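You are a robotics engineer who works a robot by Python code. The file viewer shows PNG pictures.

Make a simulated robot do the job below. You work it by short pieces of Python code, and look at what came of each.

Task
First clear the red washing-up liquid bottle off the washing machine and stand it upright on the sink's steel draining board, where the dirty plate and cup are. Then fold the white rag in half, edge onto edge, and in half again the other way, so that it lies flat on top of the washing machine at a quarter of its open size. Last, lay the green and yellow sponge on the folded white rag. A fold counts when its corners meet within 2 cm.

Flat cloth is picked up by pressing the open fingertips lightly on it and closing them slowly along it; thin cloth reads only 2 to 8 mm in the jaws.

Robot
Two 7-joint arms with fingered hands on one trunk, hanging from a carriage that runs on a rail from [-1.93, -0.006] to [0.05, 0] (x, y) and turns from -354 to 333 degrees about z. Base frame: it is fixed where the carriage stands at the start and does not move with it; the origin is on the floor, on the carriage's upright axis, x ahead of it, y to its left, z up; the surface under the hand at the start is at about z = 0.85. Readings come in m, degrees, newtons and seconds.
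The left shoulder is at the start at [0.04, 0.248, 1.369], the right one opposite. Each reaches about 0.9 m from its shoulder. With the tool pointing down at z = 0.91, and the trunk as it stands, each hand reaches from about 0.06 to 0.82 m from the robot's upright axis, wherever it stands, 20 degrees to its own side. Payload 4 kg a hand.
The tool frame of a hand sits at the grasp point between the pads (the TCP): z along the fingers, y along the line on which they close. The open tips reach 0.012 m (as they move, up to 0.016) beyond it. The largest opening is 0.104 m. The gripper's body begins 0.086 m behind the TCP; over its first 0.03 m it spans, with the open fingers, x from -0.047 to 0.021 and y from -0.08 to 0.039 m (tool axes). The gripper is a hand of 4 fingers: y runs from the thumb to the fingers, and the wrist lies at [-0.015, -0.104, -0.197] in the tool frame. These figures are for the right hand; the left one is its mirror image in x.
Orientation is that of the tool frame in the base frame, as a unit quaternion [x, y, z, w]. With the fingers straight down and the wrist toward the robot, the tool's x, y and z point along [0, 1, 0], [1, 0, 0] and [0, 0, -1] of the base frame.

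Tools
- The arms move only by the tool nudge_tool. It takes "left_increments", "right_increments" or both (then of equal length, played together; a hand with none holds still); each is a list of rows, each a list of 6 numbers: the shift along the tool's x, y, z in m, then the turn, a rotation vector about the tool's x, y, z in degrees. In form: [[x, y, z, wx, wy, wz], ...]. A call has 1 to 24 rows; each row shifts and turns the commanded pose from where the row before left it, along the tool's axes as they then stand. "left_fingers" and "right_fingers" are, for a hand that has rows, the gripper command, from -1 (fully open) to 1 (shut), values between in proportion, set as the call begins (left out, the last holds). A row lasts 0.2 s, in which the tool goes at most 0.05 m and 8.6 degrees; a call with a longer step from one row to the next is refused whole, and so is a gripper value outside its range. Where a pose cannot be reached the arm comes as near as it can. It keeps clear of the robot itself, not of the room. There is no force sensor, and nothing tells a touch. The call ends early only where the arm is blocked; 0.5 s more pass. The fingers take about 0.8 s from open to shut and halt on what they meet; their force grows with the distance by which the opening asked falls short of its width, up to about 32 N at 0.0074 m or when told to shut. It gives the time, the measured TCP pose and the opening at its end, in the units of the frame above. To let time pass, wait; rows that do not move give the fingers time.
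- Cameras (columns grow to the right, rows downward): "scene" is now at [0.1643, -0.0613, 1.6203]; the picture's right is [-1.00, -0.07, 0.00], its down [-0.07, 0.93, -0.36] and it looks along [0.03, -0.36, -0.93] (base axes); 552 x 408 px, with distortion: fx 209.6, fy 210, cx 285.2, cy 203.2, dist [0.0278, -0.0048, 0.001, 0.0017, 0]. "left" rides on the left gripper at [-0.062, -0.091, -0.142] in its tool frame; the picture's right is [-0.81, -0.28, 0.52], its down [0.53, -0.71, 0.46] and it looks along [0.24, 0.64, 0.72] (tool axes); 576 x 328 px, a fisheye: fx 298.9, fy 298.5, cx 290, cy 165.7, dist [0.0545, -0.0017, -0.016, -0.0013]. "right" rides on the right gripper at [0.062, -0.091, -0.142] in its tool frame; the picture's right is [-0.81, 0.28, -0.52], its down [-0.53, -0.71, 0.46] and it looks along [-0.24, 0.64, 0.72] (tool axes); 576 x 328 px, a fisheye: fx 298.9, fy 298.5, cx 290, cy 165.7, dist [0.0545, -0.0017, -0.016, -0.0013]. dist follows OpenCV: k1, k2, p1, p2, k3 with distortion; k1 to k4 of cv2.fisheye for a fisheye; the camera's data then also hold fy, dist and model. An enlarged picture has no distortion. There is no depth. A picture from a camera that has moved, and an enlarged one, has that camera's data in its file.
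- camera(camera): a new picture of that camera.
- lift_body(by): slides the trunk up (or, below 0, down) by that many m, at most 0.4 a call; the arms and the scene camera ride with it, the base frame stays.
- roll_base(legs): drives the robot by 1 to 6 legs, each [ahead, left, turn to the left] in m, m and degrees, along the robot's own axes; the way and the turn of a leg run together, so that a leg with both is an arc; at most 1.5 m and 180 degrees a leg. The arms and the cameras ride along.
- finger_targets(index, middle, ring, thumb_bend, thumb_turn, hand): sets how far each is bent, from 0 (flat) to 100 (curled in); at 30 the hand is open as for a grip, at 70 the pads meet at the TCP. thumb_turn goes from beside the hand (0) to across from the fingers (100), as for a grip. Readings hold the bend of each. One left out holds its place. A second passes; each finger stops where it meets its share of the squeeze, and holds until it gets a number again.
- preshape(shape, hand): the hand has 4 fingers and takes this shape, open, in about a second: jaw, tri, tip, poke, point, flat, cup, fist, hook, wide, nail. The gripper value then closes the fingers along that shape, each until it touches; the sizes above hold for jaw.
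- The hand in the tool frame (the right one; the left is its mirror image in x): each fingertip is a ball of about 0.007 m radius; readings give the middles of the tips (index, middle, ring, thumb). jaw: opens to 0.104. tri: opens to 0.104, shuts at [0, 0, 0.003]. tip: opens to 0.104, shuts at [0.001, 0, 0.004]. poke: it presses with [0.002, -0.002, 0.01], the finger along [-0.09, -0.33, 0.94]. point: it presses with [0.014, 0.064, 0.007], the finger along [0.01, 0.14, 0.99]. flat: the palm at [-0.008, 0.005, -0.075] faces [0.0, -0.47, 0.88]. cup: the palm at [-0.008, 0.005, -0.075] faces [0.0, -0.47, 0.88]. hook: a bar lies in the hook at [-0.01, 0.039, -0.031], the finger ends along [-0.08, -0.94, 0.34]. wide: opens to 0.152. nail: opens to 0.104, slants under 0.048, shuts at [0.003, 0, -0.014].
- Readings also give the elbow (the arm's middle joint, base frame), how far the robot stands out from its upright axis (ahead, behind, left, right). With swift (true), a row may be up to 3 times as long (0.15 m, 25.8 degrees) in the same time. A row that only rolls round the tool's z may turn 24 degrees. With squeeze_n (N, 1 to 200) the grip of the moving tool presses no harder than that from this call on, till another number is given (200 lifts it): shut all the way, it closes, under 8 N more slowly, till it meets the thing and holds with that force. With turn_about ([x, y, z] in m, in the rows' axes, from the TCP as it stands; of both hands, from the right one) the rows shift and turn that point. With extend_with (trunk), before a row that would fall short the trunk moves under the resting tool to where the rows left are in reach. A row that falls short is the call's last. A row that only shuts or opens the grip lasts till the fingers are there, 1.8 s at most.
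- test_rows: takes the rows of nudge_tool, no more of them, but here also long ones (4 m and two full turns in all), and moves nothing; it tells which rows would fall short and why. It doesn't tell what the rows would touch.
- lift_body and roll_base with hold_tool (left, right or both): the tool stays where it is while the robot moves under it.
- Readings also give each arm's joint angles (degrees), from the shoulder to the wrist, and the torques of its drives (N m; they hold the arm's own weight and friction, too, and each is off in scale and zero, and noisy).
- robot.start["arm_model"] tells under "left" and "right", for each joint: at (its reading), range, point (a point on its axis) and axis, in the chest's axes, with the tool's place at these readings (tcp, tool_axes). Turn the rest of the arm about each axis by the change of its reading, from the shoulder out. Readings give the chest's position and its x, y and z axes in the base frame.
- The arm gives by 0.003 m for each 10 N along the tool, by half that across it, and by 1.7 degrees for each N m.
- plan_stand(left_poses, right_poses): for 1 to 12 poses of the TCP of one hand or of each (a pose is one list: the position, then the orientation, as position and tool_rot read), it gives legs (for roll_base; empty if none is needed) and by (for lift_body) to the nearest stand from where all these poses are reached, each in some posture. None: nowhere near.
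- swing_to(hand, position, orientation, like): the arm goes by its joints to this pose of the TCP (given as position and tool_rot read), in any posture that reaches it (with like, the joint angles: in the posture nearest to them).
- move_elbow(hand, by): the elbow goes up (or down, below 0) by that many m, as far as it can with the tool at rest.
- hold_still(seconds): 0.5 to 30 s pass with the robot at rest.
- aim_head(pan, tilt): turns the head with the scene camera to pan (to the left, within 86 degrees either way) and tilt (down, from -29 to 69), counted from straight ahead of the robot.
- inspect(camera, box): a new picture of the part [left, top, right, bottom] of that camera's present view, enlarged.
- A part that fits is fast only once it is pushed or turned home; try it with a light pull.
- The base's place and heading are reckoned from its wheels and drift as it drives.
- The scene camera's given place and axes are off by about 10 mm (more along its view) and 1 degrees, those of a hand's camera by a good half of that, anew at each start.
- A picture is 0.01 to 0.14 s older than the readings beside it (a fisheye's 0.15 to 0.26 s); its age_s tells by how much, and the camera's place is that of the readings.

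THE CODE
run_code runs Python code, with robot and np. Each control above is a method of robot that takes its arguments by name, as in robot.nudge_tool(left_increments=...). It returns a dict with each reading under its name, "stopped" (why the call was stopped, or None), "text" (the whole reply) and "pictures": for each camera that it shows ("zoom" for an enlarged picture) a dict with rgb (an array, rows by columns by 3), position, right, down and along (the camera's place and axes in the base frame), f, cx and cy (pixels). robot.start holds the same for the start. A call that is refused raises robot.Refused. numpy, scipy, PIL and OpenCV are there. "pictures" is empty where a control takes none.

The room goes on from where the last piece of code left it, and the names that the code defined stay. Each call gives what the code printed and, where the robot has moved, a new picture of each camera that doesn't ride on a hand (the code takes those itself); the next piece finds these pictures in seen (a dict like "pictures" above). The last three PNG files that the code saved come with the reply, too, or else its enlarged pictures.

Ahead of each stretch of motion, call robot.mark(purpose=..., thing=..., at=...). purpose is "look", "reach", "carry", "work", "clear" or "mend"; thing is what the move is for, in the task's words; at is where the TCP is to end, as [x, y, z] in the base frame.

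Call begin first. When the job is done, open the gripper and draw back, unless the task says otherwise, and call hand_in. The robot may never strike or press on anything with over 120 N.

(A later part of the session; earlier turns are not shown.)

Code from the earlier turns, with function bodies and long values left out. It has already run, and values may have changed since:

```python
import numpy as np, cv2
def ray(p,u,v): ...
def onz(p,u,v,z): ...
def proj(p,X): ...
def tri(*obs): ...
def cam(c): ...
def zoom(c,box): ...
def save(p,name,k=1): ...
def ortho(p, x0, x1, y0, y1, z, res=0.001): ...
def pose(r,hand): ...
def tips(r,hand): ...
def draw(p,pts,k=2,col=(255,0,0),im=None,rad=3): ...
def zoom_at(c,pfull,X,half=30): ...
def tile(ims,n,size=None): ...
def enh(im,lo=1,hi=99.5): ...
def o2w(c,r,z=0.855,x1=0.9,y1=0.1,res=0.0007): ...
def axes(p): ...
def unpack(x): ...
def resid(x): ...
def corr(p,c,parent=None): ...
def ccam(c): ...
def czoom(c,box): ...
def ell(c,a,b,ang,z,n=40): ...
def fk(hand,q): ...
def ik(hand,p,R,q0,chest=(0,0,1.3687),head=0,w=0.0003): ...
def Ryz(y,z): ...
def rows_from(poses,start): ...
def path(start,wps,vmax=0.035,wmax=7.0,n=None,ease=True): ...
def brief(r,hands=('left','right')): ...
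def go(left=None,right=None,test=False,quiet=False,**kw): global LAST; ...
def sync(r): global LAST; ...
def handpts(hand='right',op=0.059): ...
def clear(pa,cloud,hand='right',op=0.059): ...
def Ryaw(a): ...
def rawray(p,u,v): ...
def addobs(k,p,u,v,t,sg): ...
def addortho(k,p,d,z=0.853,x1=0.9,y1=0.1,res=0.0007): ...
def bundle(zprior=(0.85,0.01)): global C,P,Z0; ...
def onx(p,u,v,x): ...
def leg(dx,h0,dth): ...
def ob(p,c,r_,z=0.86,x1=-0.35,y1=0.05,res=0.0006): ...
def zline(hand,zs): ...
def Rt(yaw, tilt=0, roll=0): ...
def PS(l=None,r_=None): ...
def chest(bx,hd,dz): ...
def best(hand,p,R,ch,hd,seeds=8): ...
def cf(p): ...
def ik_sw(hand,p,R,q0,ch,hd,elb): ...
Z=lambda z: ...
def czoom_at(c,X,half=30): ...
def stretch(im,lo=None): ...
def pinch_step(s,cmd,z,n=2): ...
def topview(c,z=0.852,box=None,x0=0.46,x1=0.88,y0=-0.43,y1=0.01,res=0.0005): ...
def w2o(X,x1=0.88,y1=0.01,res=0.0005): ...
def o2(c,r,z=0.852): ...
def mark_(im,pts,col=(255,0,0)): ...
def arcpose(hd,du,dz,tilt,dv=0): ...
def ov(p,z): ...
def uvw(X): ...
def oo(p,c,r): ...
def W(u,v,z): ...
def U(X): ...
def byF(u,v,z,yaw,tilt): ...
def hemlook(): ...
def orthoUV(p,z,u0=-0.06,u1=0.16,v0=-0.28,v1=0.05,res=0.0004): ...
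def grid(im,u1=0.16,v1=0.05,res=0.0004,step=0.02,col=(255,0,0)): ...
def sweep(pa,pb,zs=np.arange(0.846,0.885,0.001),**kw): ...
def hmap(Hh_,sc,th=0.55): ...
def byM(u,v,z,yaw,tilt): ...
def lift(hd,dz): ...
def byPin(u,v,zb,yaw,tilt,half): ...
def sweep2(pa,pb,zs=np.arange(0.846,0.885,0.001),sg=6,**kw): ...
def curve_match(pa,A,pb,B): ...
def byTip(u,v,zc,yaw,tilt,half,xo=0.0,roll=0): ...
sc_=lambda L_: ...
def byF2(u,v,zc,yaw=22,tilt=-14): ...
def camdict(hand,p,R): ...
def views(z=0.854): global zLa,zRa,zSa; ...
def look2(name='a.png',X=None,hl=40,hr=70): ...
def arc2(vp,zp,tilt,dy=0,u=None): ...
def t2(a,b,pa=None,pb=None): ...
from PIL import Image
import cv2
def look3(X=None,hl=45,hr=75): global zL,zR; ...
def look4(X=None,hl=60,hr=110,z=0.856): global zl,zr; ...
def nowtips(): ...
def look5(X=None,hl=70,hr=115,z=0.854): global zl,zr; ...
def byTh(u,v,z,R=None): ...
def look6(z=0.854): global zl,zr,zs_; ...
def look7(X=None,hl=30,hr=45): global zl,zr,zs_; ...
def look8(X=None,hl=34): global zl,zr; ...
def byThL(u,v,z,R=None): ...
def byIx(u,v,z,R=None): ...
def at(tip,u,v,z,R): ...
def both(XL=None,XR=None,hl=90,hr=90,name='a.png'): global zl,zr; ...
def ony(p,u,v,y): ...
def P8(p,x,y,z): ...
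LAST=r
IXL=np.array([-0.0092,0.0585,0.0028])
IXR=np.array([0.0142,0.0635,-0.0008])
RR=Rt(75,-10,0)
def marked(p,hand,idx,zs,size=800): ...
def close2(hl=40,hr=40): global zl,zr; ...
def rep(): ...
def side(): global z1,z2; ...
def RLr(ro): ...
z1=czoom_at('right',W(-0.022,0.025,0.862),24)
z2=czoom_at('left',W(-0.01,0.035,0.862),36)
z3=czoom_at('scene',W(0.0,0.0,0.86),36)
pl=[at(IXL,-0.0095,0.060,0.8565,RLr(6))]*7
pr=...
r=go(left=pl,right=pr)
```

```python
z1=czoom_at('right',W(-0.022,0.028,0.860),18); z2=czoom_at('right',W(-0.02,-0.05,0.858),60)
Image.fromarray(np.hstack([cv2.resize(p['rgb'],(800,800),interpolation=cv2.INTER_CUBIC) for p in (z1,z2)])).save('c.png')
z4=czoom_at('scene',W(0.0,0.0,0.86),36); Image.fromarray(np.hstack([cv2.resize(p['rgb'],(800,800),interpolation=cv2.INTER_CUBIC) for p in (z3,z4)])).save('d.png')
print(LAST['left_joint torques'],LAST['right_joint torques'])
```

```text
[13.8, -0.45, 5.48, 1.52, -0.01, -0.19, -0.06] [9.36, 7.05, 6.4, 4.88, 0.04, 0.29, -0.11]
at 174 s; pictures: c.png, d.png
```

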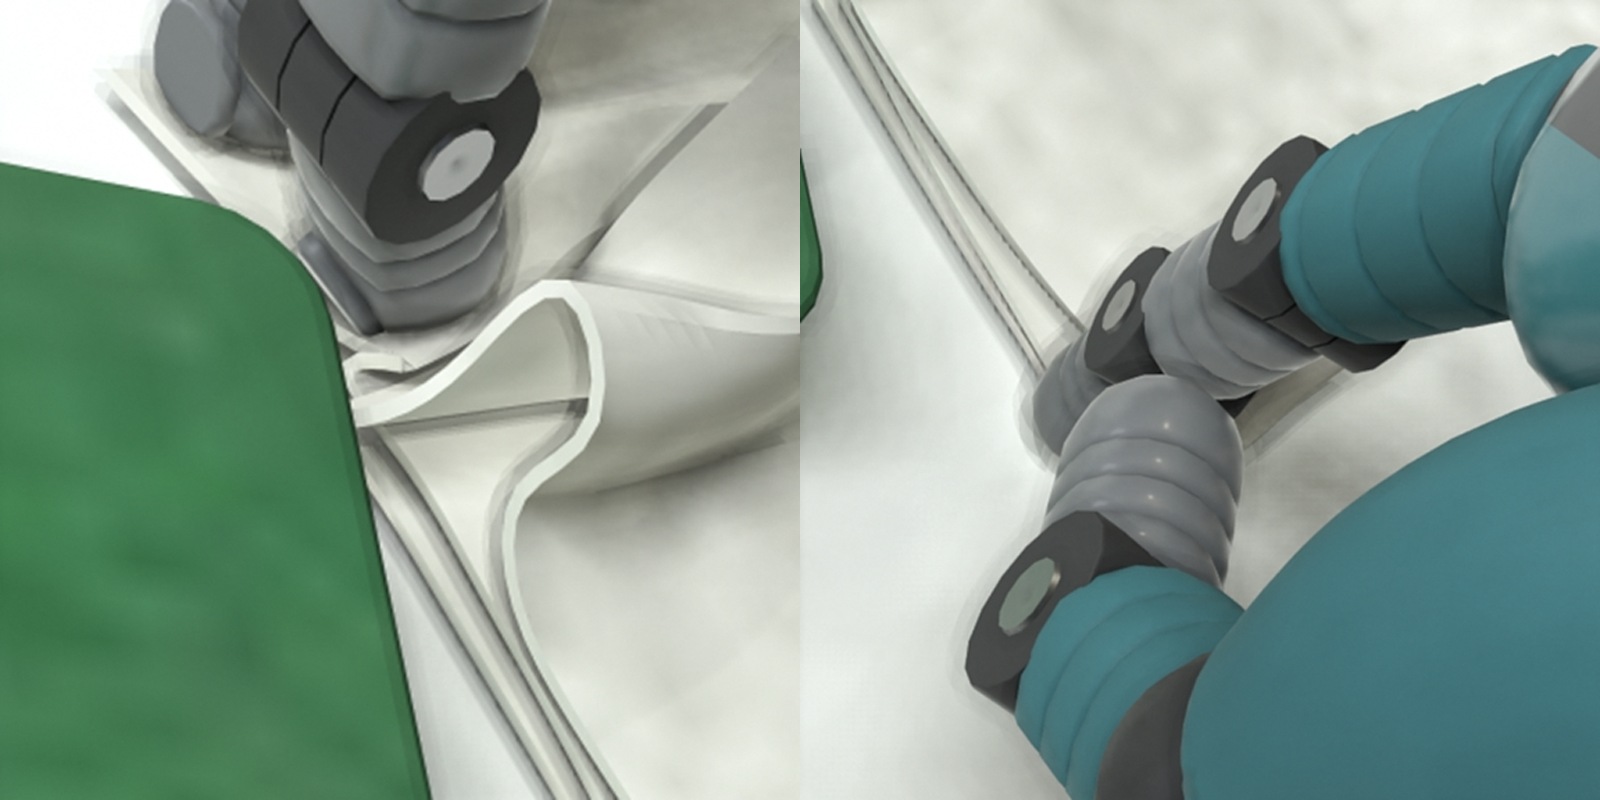

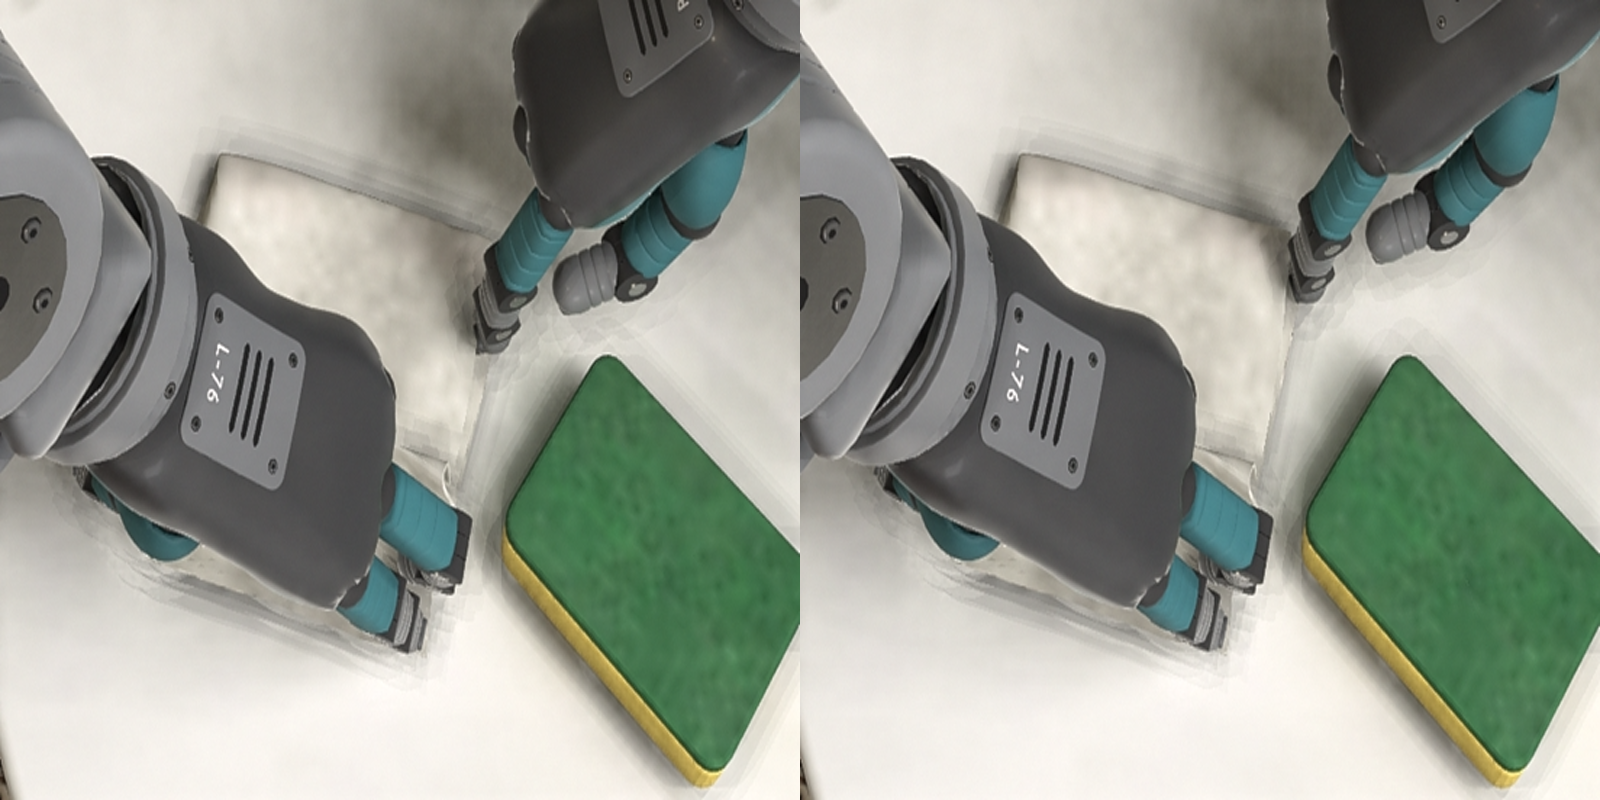

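```python
z2=czoom_at('right',W(-0.026,-0.022,0.856),40)
im=np.ascontiguousarray(cv2.resize(stretch(z2['rgb']),(1000,1000),interpolation=cv2.INTER_CUBIC)); sc=1000/z2['rgb'].shape[1]
t=tips(LAST,'right')[0]
a=proj(z2,t)[0]*sc; d=(t-z2['position'])@z2['along']; rad=z2['f']*0.007/d*sc
cv2.circle(im,(int(a[0]),int(a[1])),int(rad),(255,0,0),1)
for u in (-0.035,-0.030,-0.025,-0.020):
    for v in (-0.04,-0.03,-0.02,-0.01,0.0):
        b=proj(z2,W(u,v,0.853))[0]*sc; cv2.circle(im,(int(b[0]),int(b[1])),3,(0,0,255),-1)
        if u==-0.035: cv2.putText(im,f'{v}',(int(b[0])-70,int(b[1])+10),0,0.6,(0,0,255),1)
Image.fromarray(im).save('c.png'); print(a,rad)
```

```text
[722.3233 853.2362] 121.15426005436309
at 174 s; pictures: c.png
```

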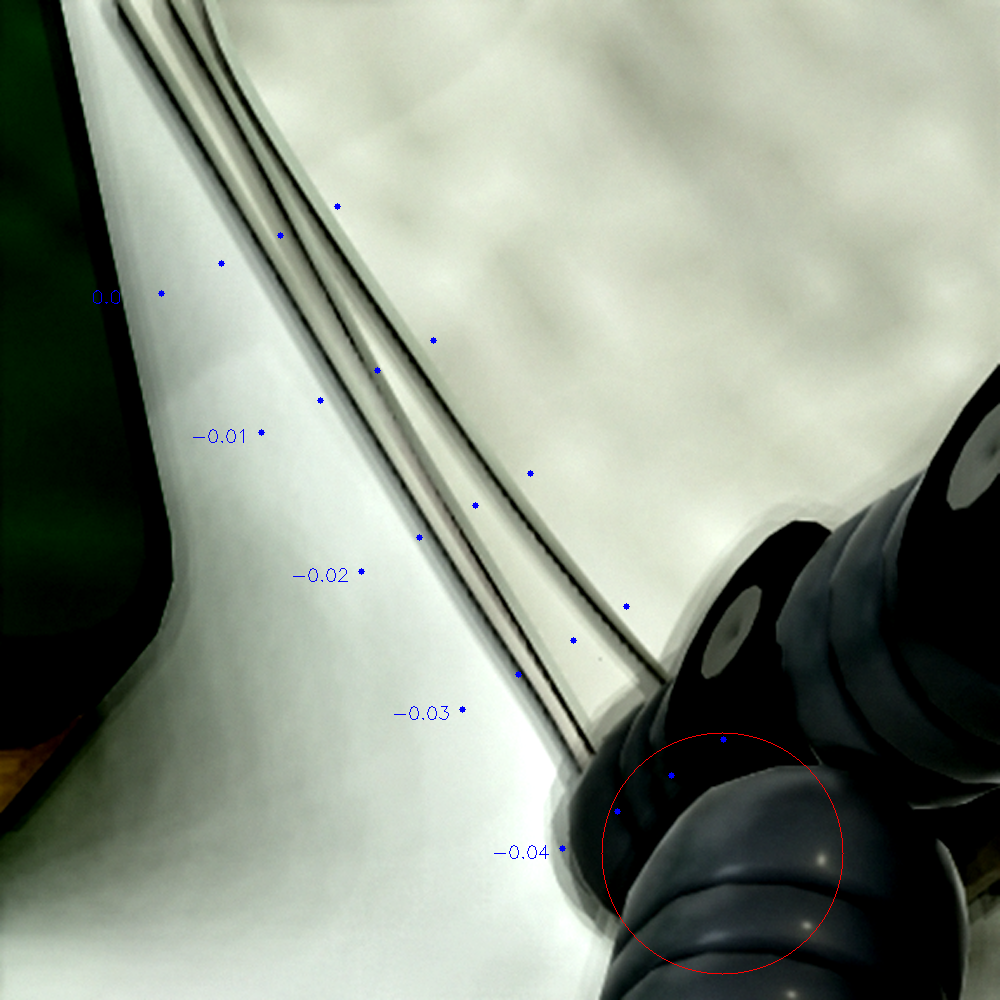

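```python
pr=[at(IXR,-0.030,-0.044,0.863,RR),at(IXR,-0.029,-0.036,0.865,RR),at(IXR,-0.0275,-0.031,0.863,RR),at(IXR,-0.0268,-0.030,0.859,RR),at(IXR,-0.0268,-0.030,0.856,RR)]
r=go(right=pr); rep(); print(r['right_joint torques']); side()
zA=czoom_at('right',W(-0.022,0.0,0.856),70); Image.fromarray(cv2.resize(zA['rgb'],(900,900),interpolation=cv2.INTER_CUBIC)).save('d.png')
```

```text
t 175.3 stopped None base [0.0483, 0.0002, -4.5] chest [0.0446, 0.0005, 1.2682]
right [ 0.4567 -0.2639  0.8666] err [-0.0004 -0.0012  0.0004] 0.62 w 0.0958 q [11.0, 39.9, -19.7, 109.5, 63.7, -85.1, -49.9] elbow [0.1264, -0.4547, 1.0228]
L [array([-0.0119,  0.0573,  0.8599]), array([-0.0115,  0.0404,  0.8607]), array([0.1048, 0.0496, 0.8773])] [30.0, 30.0, 95.0, 30.0, 97.0]
R [array([-0.0294, -0.0319,  0.857 ]), array([-0.0549, -0.0395,  0.887 ])] [29.0, 100.0, 100.0, 98.0, 88.0]
[7.66, 5.7, 4.84, 3.28, -0.04, 0.17, -0.21]
at 175 s; pictures: scene, c.png, d.png
```

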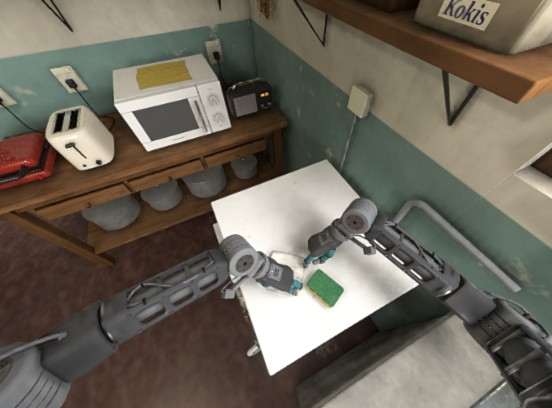

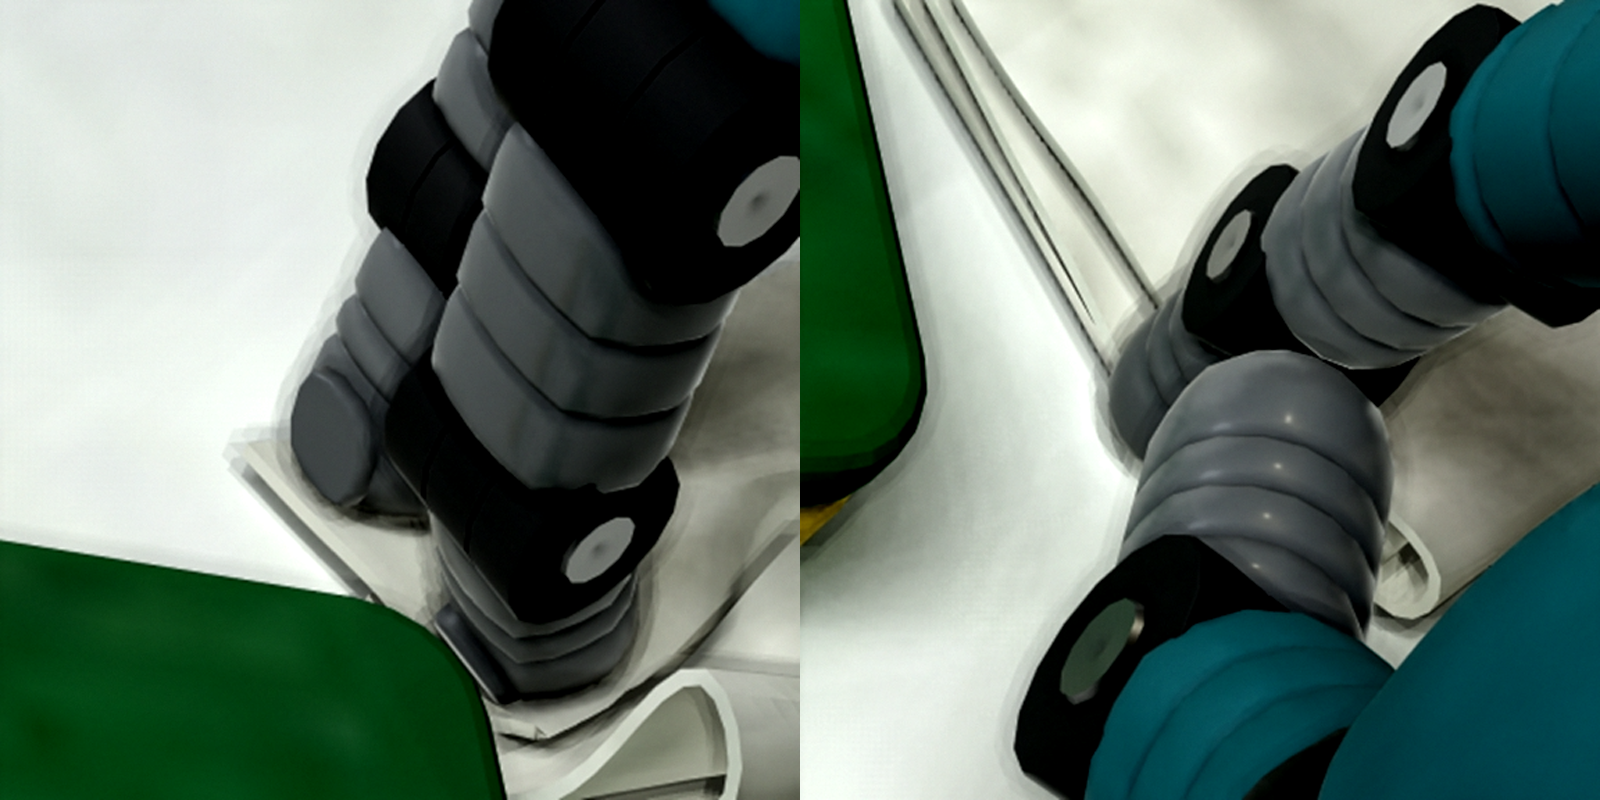

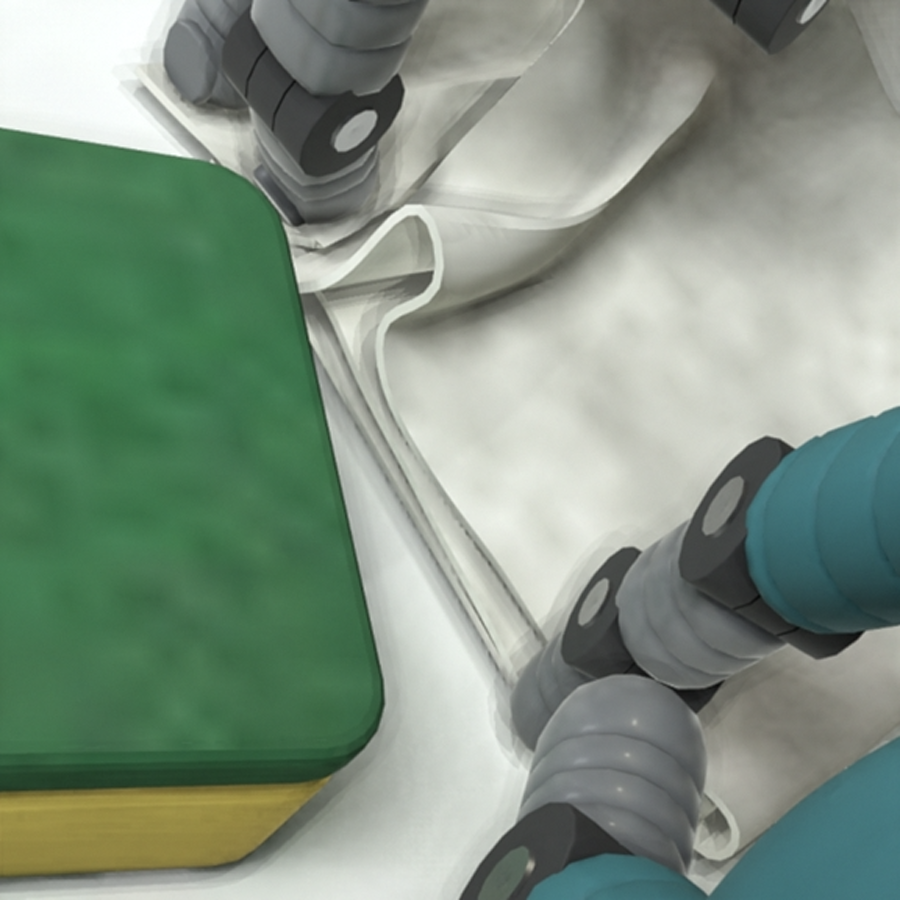

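```python
pr=[at(IXR,-0.0262-0.0005*t,-0.030-0.010*t,0.8565,RR) for t in (0.2,0.5,0.8,1)]
r=go(right=pr); rep(); print(r['right_joint torques']); side()
zA=czoom_at('right',W(-0.022,0.0,0.856),70); Image.fromarray(cv2.resize(zA['rgb'],(900,900),interpolation=cv2.INTER_CUBIC)).save('d.png')
```

```text
t 176.6 stopped None base [0.0483, 0.0002, -4.4] chest [0.0444, 0.0008, 1.268]
right [ 0.4635 -0.2679  0.8663] err [-0.0013  0.0011 -0.0004] 0.64 w 0.0 q [12.2, 39.7, -19.8, 107.8, 64.3, -85.4, -51.1] elbow [0.1312, -0.4548, 1.0256]
L [array([-0.0117,  0.0575,  0.8598]), array([-0.0112,  0.0406,  0.8605]), array([0.105 , 0.0498, 0.8775])] [30.0, 30.0, 95.0, 30.0, 97.0]
R [array([-0.0257, -0.0368,  0.8567]), array([-0.0537, -0.0473,  0.8867])] [27.0, 100.0, 100.0, 98.0, 88.0]
[9.6, 6.41, 5.66, 2.95, -0.59, 0.09, -0.18]
at 177 s; pictures: scene, c.png, d.png
```

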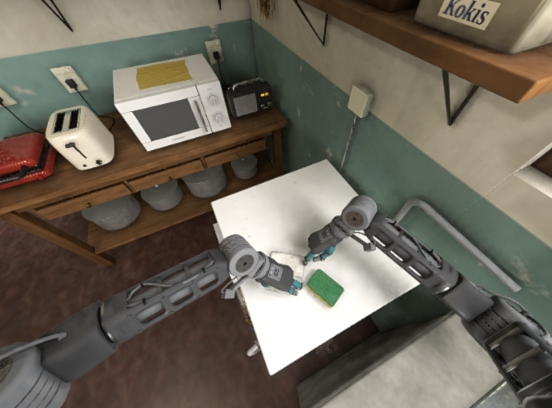

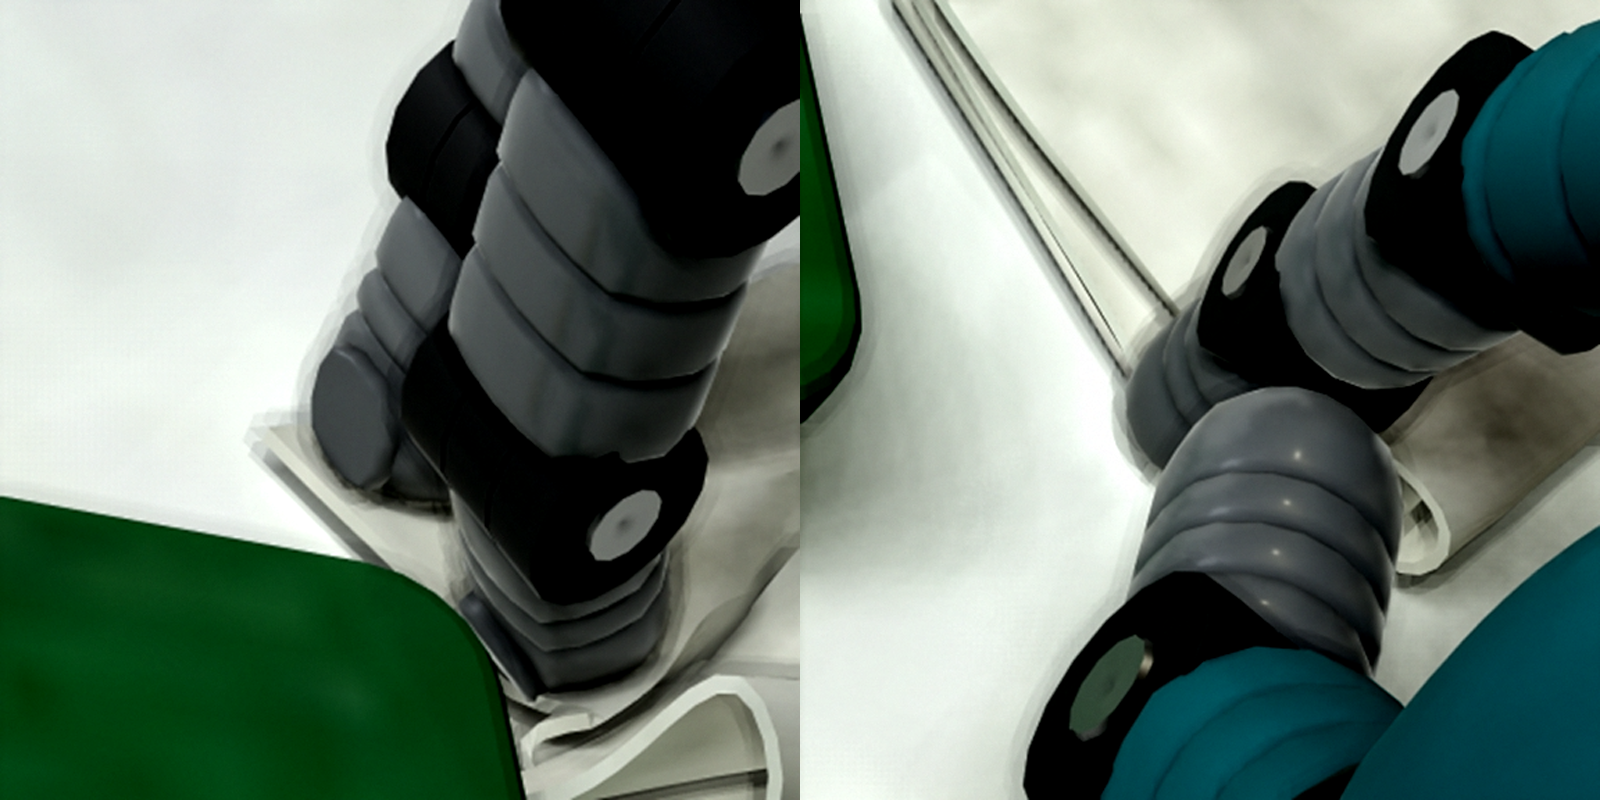

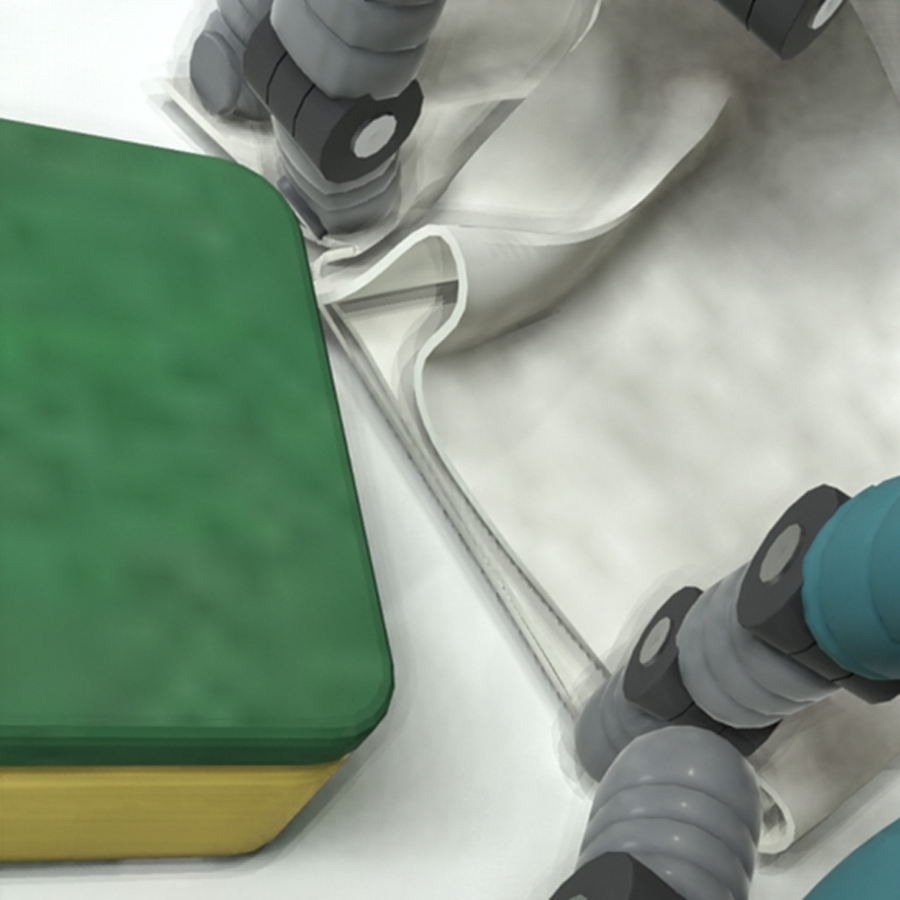

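```python
z1=czoom_at('right',W(-0.022,0.028,0.858),16); z2=czoom_at('left',W(-0.005,0.035,0.860),40)
Image.fromarray(np.hstack([cv2.resize(p['rgb'],(800,800),interpolation=cv2.INTER_CUBIC) for p in (z1,z2)])).save('c.png')
z5=czoom_at('scene',W(-0.02,0.01,0.86),18); z6=czoom_at('left',W(0.04,0.05,0.86),100)
Image.fromarray(np.hstack([cv2.resize(p['rgb'],(800,800),interpolation=cv2.INTER_CUBIC) for p in (z5,z6)])).save('d.png')
```

```text
at 177 s; pictures: c.png, d.png
```

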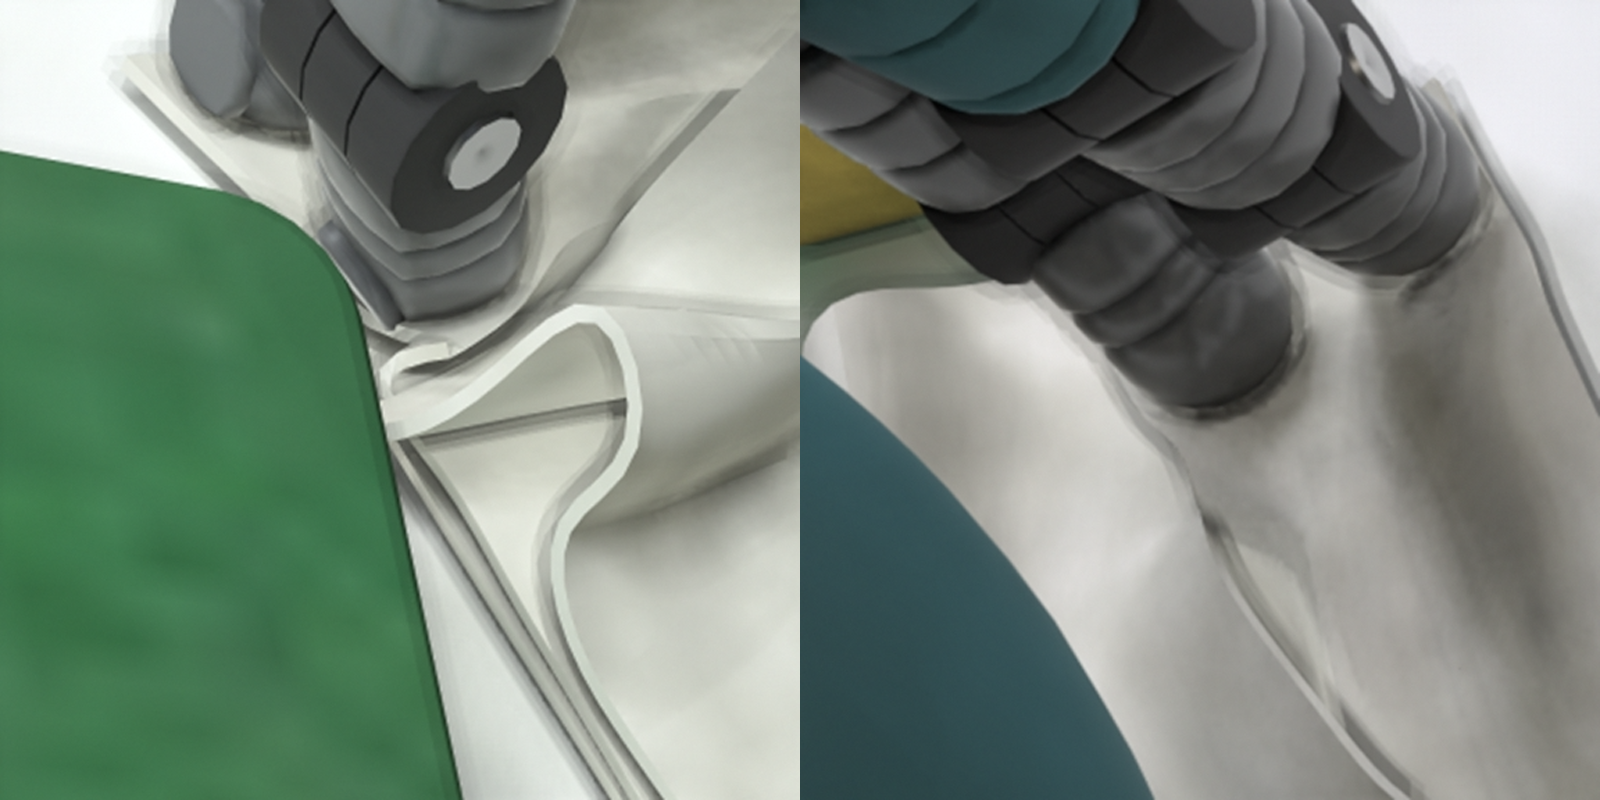

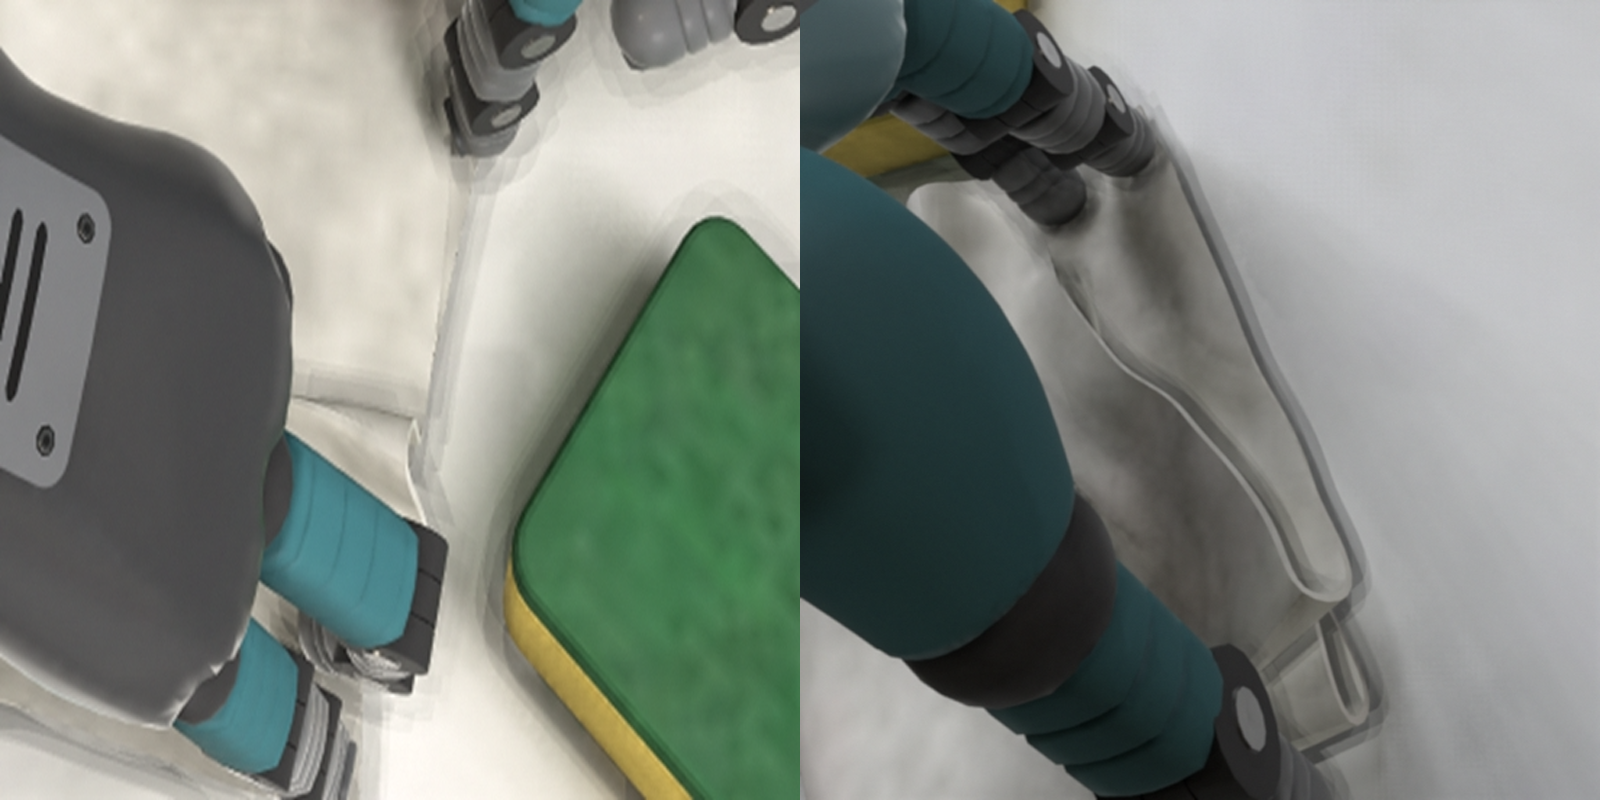

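```python
z7=czoom_at('scene',W(0.0,0.0,0.86),36)
kw=dict(u0=-0.06,u1=0.11,v0=-0.08,v1=0.09,res=0.00028)
Image.fromarray(np.hstack([grid(stretch(orthoUV(p,0.856,**kw)),0.11,0.09,0.00028) for p in (z3,z4,z7)])).save('b.png')
z8=czoom_at('right',W(-0.02,-0.055,0.856),30); Image.fromarray(cv2.resize(stretch(z8['rgb']),(800,800),interpolation=cv2.INTER_CUBIC)).save('d.png')
s9=900/zA['rgb'].shape[1]
for z in (0.851,0.853,0.856): print(z,np.round(U(onz(zA,768/s9,855/s9,z)),4),np.round(U(onz(zA,793/s9,835/s9,z)),4))
print('F1',np.round(U(onz(zA,165/s9,80/s9,0.852)),4))
```

```text
0.851 [-0.0122 -0.0585  0.851 ] [-0.0067 -0.0585  0.851 ]
0.853 [-0.0141 -0.0584  0.853 ] [-0.0086 -0.0584  0.853 ]
0.856 [-0.0168 -0.0581  0.856 ] [-0.0115 -0.0581  0.856 ]
F1 [-0.0185  0.0634  0.852 ]
at 177 s; pictures: b.png, d.png
```

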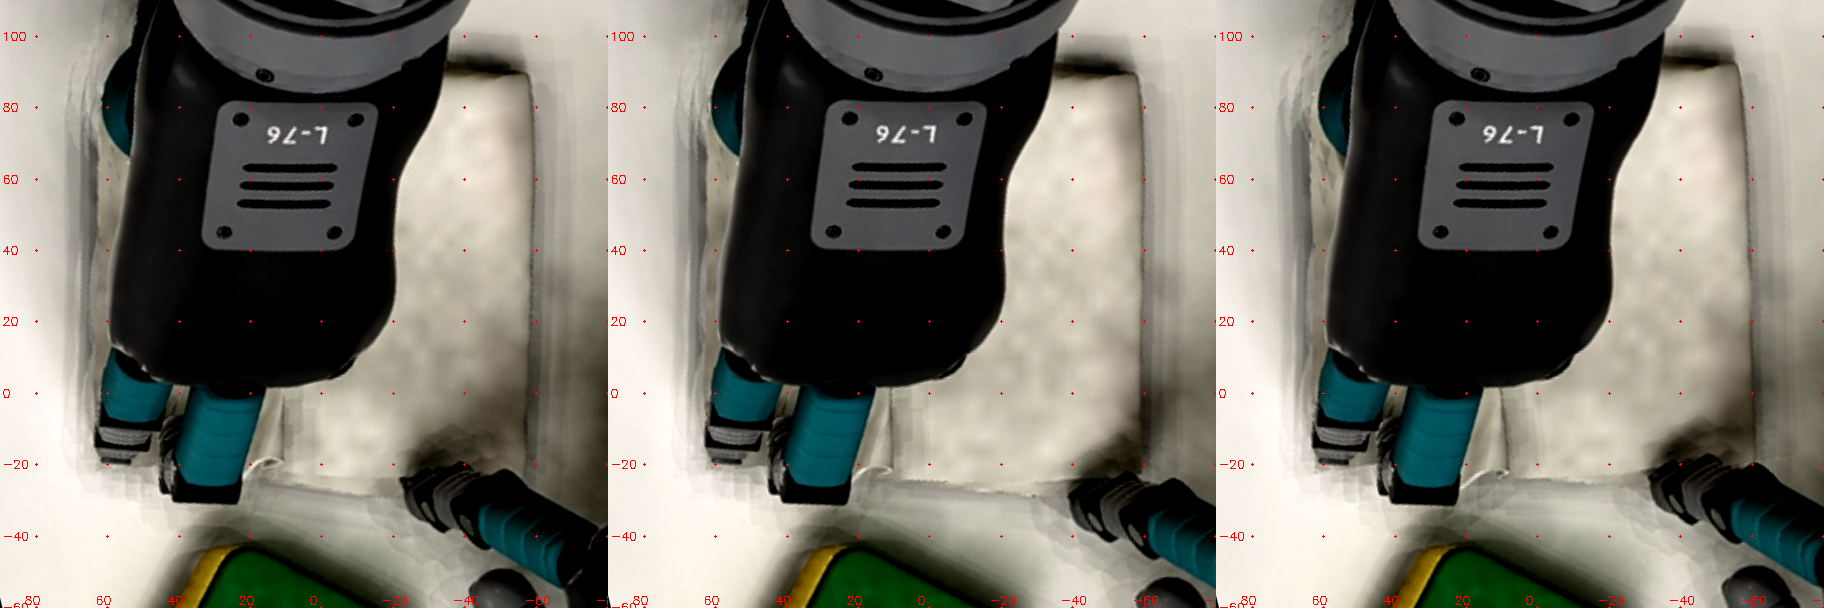

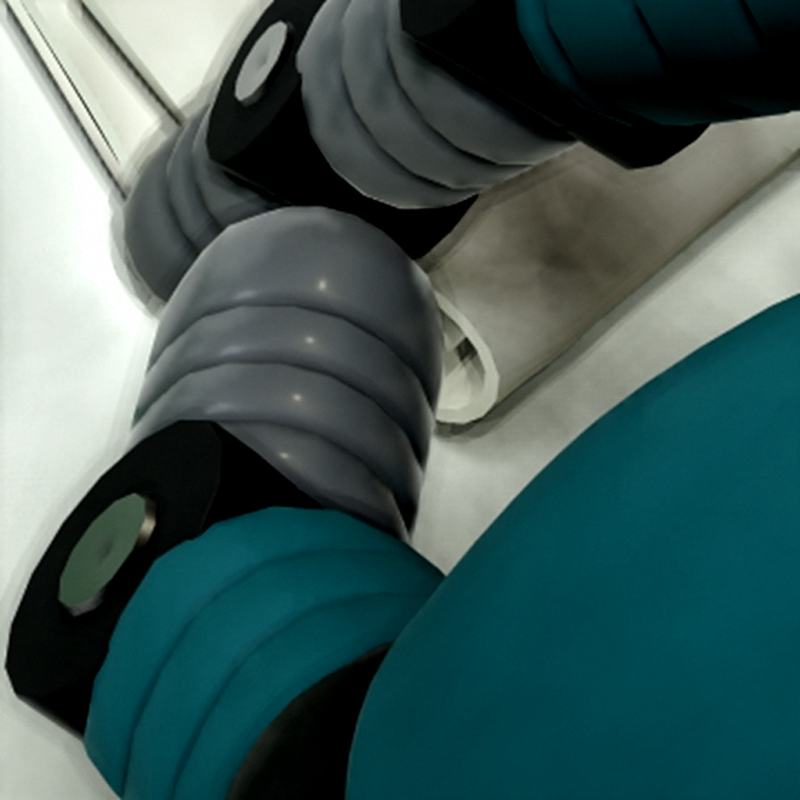

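```python
def RL2(yw,ro): return Rt(yw,-8,ro)
pl=[at(IXL,-0.0097,0.0602,0.8567,RL2(-129.8,12)),at(IXL,-0.010,0.0607,0.8568,RL2(-128,18)),at(IXL,-0.010,0.061,0.857,RL2(-123,23))]+[at(IXL,-0.010,0.061,0.857,RL2(y,ro)) for y,ro in ((-116,26),(-108,27),(-100,27),(-92,27),(-86,27))]
go(left=pl,test=True)
r=go(left=pl); rep(); side()
z1=czoom_at('right',W(-0.018,0.035,0.858),24); z2=czoom_at('left',W(-0.005,0.04,0.860),50)
Image.fromarray(np.hstack([cv2.resize(p['rgb'],(800,800),interpolation=cv2.INTER_CUBIC) for p in (z1,z2)])).save('d.png')
```

```text
every row is in reach
left fingertips at the last pose, as now bent (base frame): [[0.401, -0.13, 0.856], [0.417, -0.129, 0.863], [0.401, -0.073, 0.932], [0.4, -0.013, 0.877]]
t 179.5 stopped None base [0.0483, 0.0002, -4.4] chest [0.0438, -0.0007, 1.2681]
left [ 0.4028 -0.0712  0.8709] err [-0.0006 -0.0012 -0.0008] 0.34 w 0.1021 q [52.8, 28.4, -92.7, 121.6, 21.1, -65.8, 8.3] elbow [0.3502, 0.3529, 1.0858]
L [array([-0.0112,  0.0593,  0.8565]), array([-0.0007,  0.0478,  0.8631]), array([0.0772, 0.1351, 0.8774])] [30.0, 30.0, 95.0, 30.0, 97.0]
R [array([-0.0281, -0.0424,  0.8568]), array([-0.0533, -0.0506,  0.8886])] [29.0, 100.0, 100.0, 98.0, 88.0]
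at 180 s; pictures: scene, c.png, d.png
```

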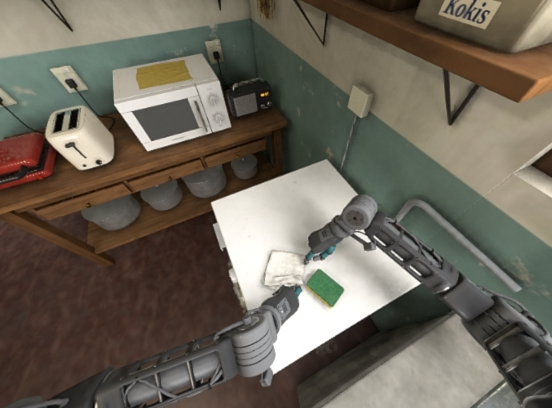

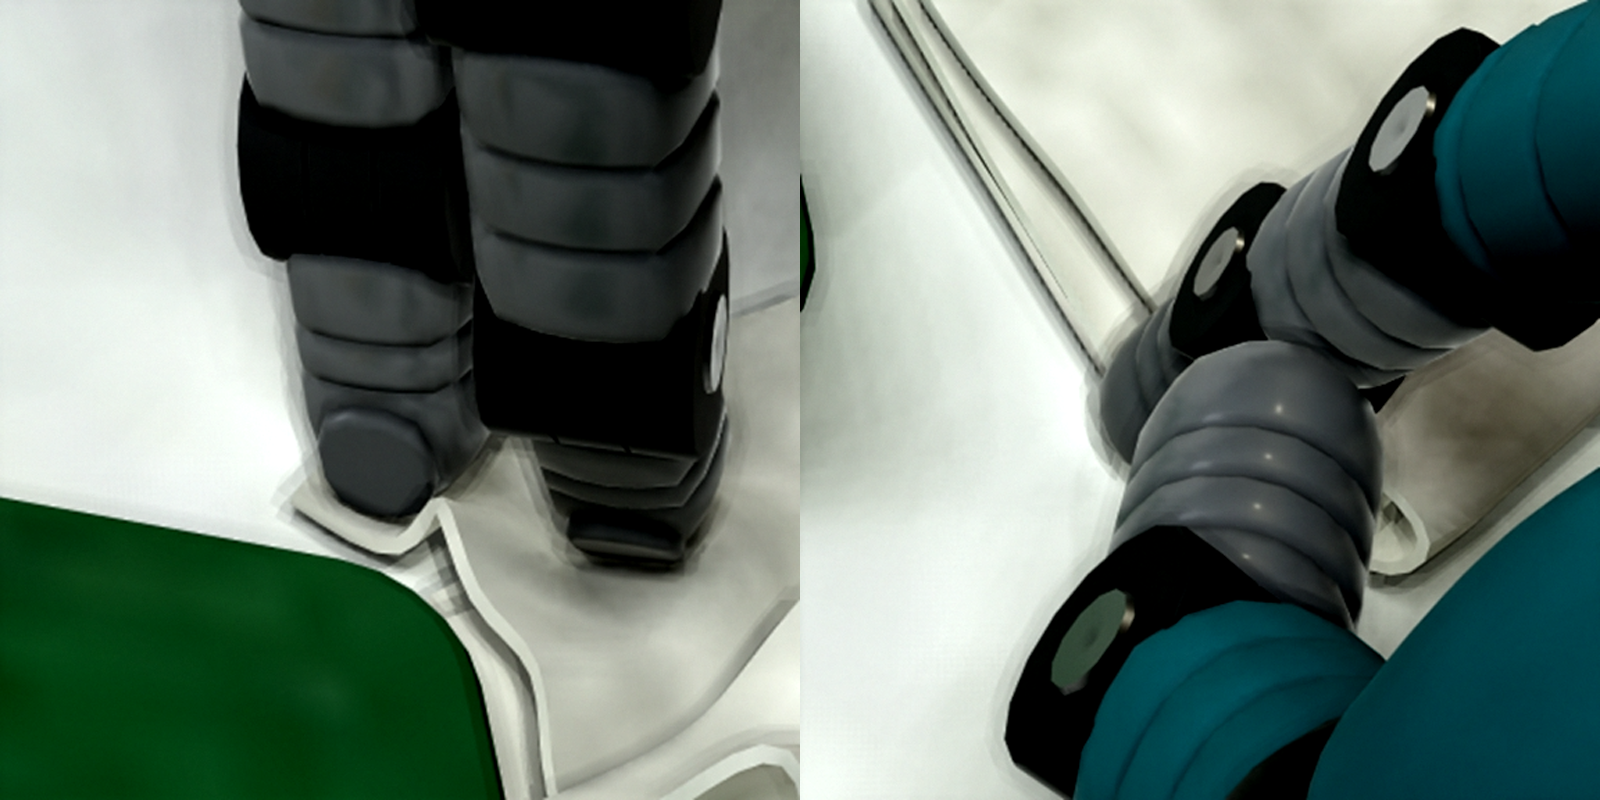

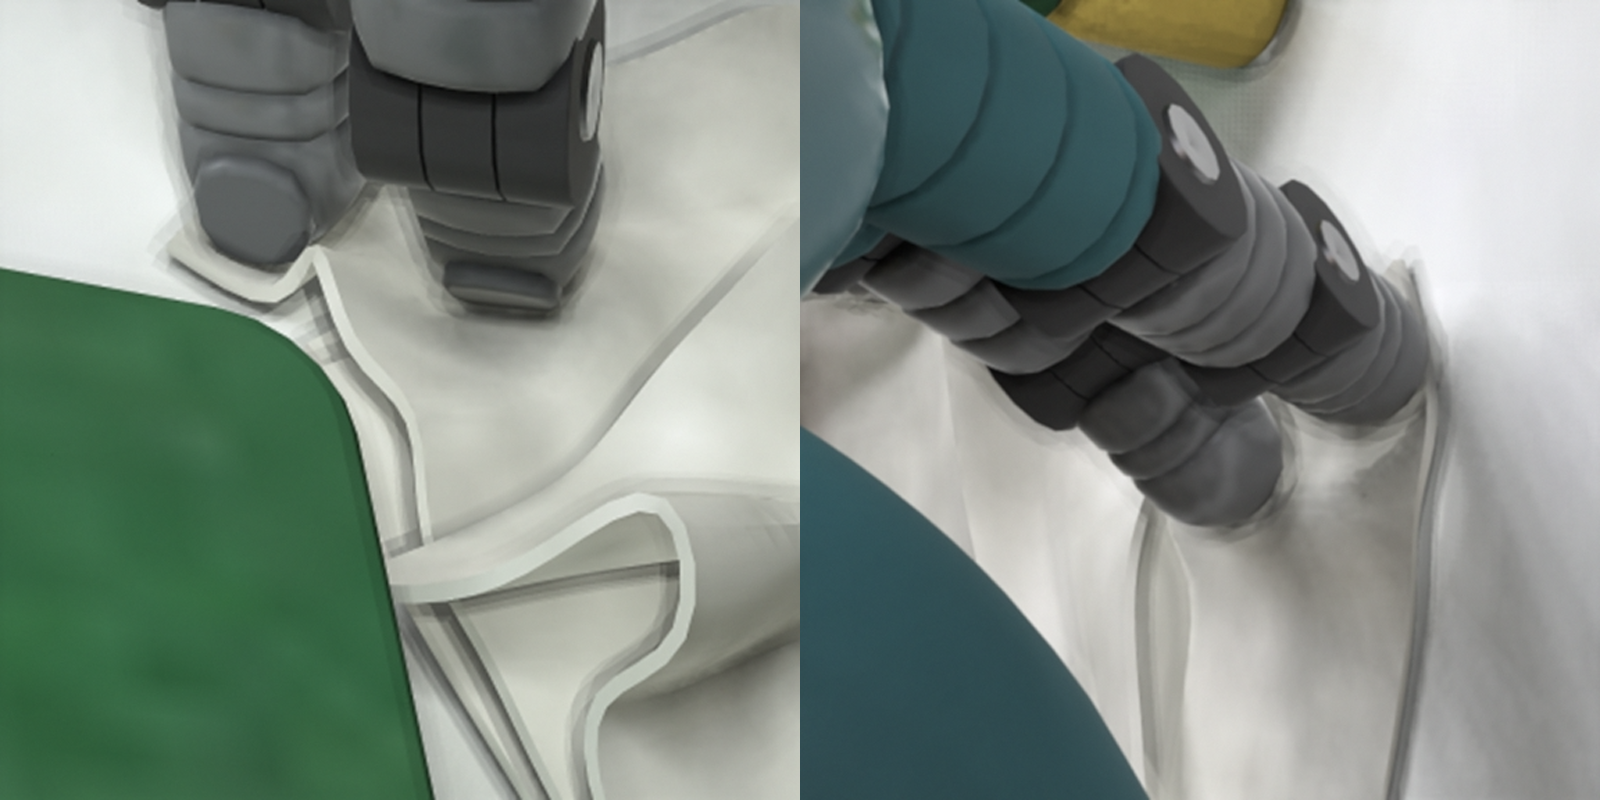

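```python
z1=czoom_at('right',W(-0.015,0.055,0.862),34)
print('F1',P8(z1,300,495,0.852),'A',P8(z1,440,585,0.853))
pl=[at(IXL,-0.010+0.001*t,0.061-0.001*t,0.857-0.0005*t,RL2(-86,27-23*t)) for t in (0.2,0.45,0.7,0.9,1.0)]
r=go(left=pl); rep()
def zz():
    global z1,z2,zA
    z1=czoom_at('right',W(-0.018,0.035,0.858),24); z2=czoom_at('left',W(-0.005,0.04,0.860),50)
    Image.fromarray(np.hstack([cv2.resize(p['rgb'],(800,800),interpolation=cv2.INTER_CUBIC) for p in (z1,z2)])).save('c.png')
    zA=czoom_at('right',W(-0.022,0.0,0.856),70); zs=czoom_at('scene',W(0.02,0.0,0.86),36)
    Image.fromarray(np.hstack([cv2.resize(zA['rgb'],(800,800),interpolation=cv2.INTER_CUBIC),cv2.resize(grid(stretch(orthoUV(zs,0.856,u0=-0.06,u1=0.11,v0=-0.08,v1=0.09,res=0.0002125)),0.11,0.09,0.0002125),(800,800))])).save('d.png')
zz()
```

```text
F1 [-0.0212  0.0565  0.852 ] A [-0.0163  0.0461  0.853 ]
t 181.0 stopped None base [0.0483, 0.0002, -4.4] chest [0.0431, 0.0001, 1.2695]
left [ 0.4081 -0.0705  0.87  ] err [ 0.0013 -0.0012  0.002 ] 0.76 w 0.1007 q [55.3, 29.2, -86.2, 112.7, 52.3, -59.5, 1.1] elbow [0.3565, 0.3595, 1.1002]
L [array([-0.0085,  0.0581,  0.86  ]), array([0.0034, 0.0444, 0.8595]), array([0.0806, 0.132 , 0.8761])] [32.0, 30.0, 95.0, 30.0, 97.0]
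R [array([-0.0274, -0.0416,  0.8571]), array([-0.0536, -0.0505,  0.8881])] [29.0, 100.0, 100.0, 98.0, 88.0]
at 181 s; pictures: scene, c.png, d.png
```

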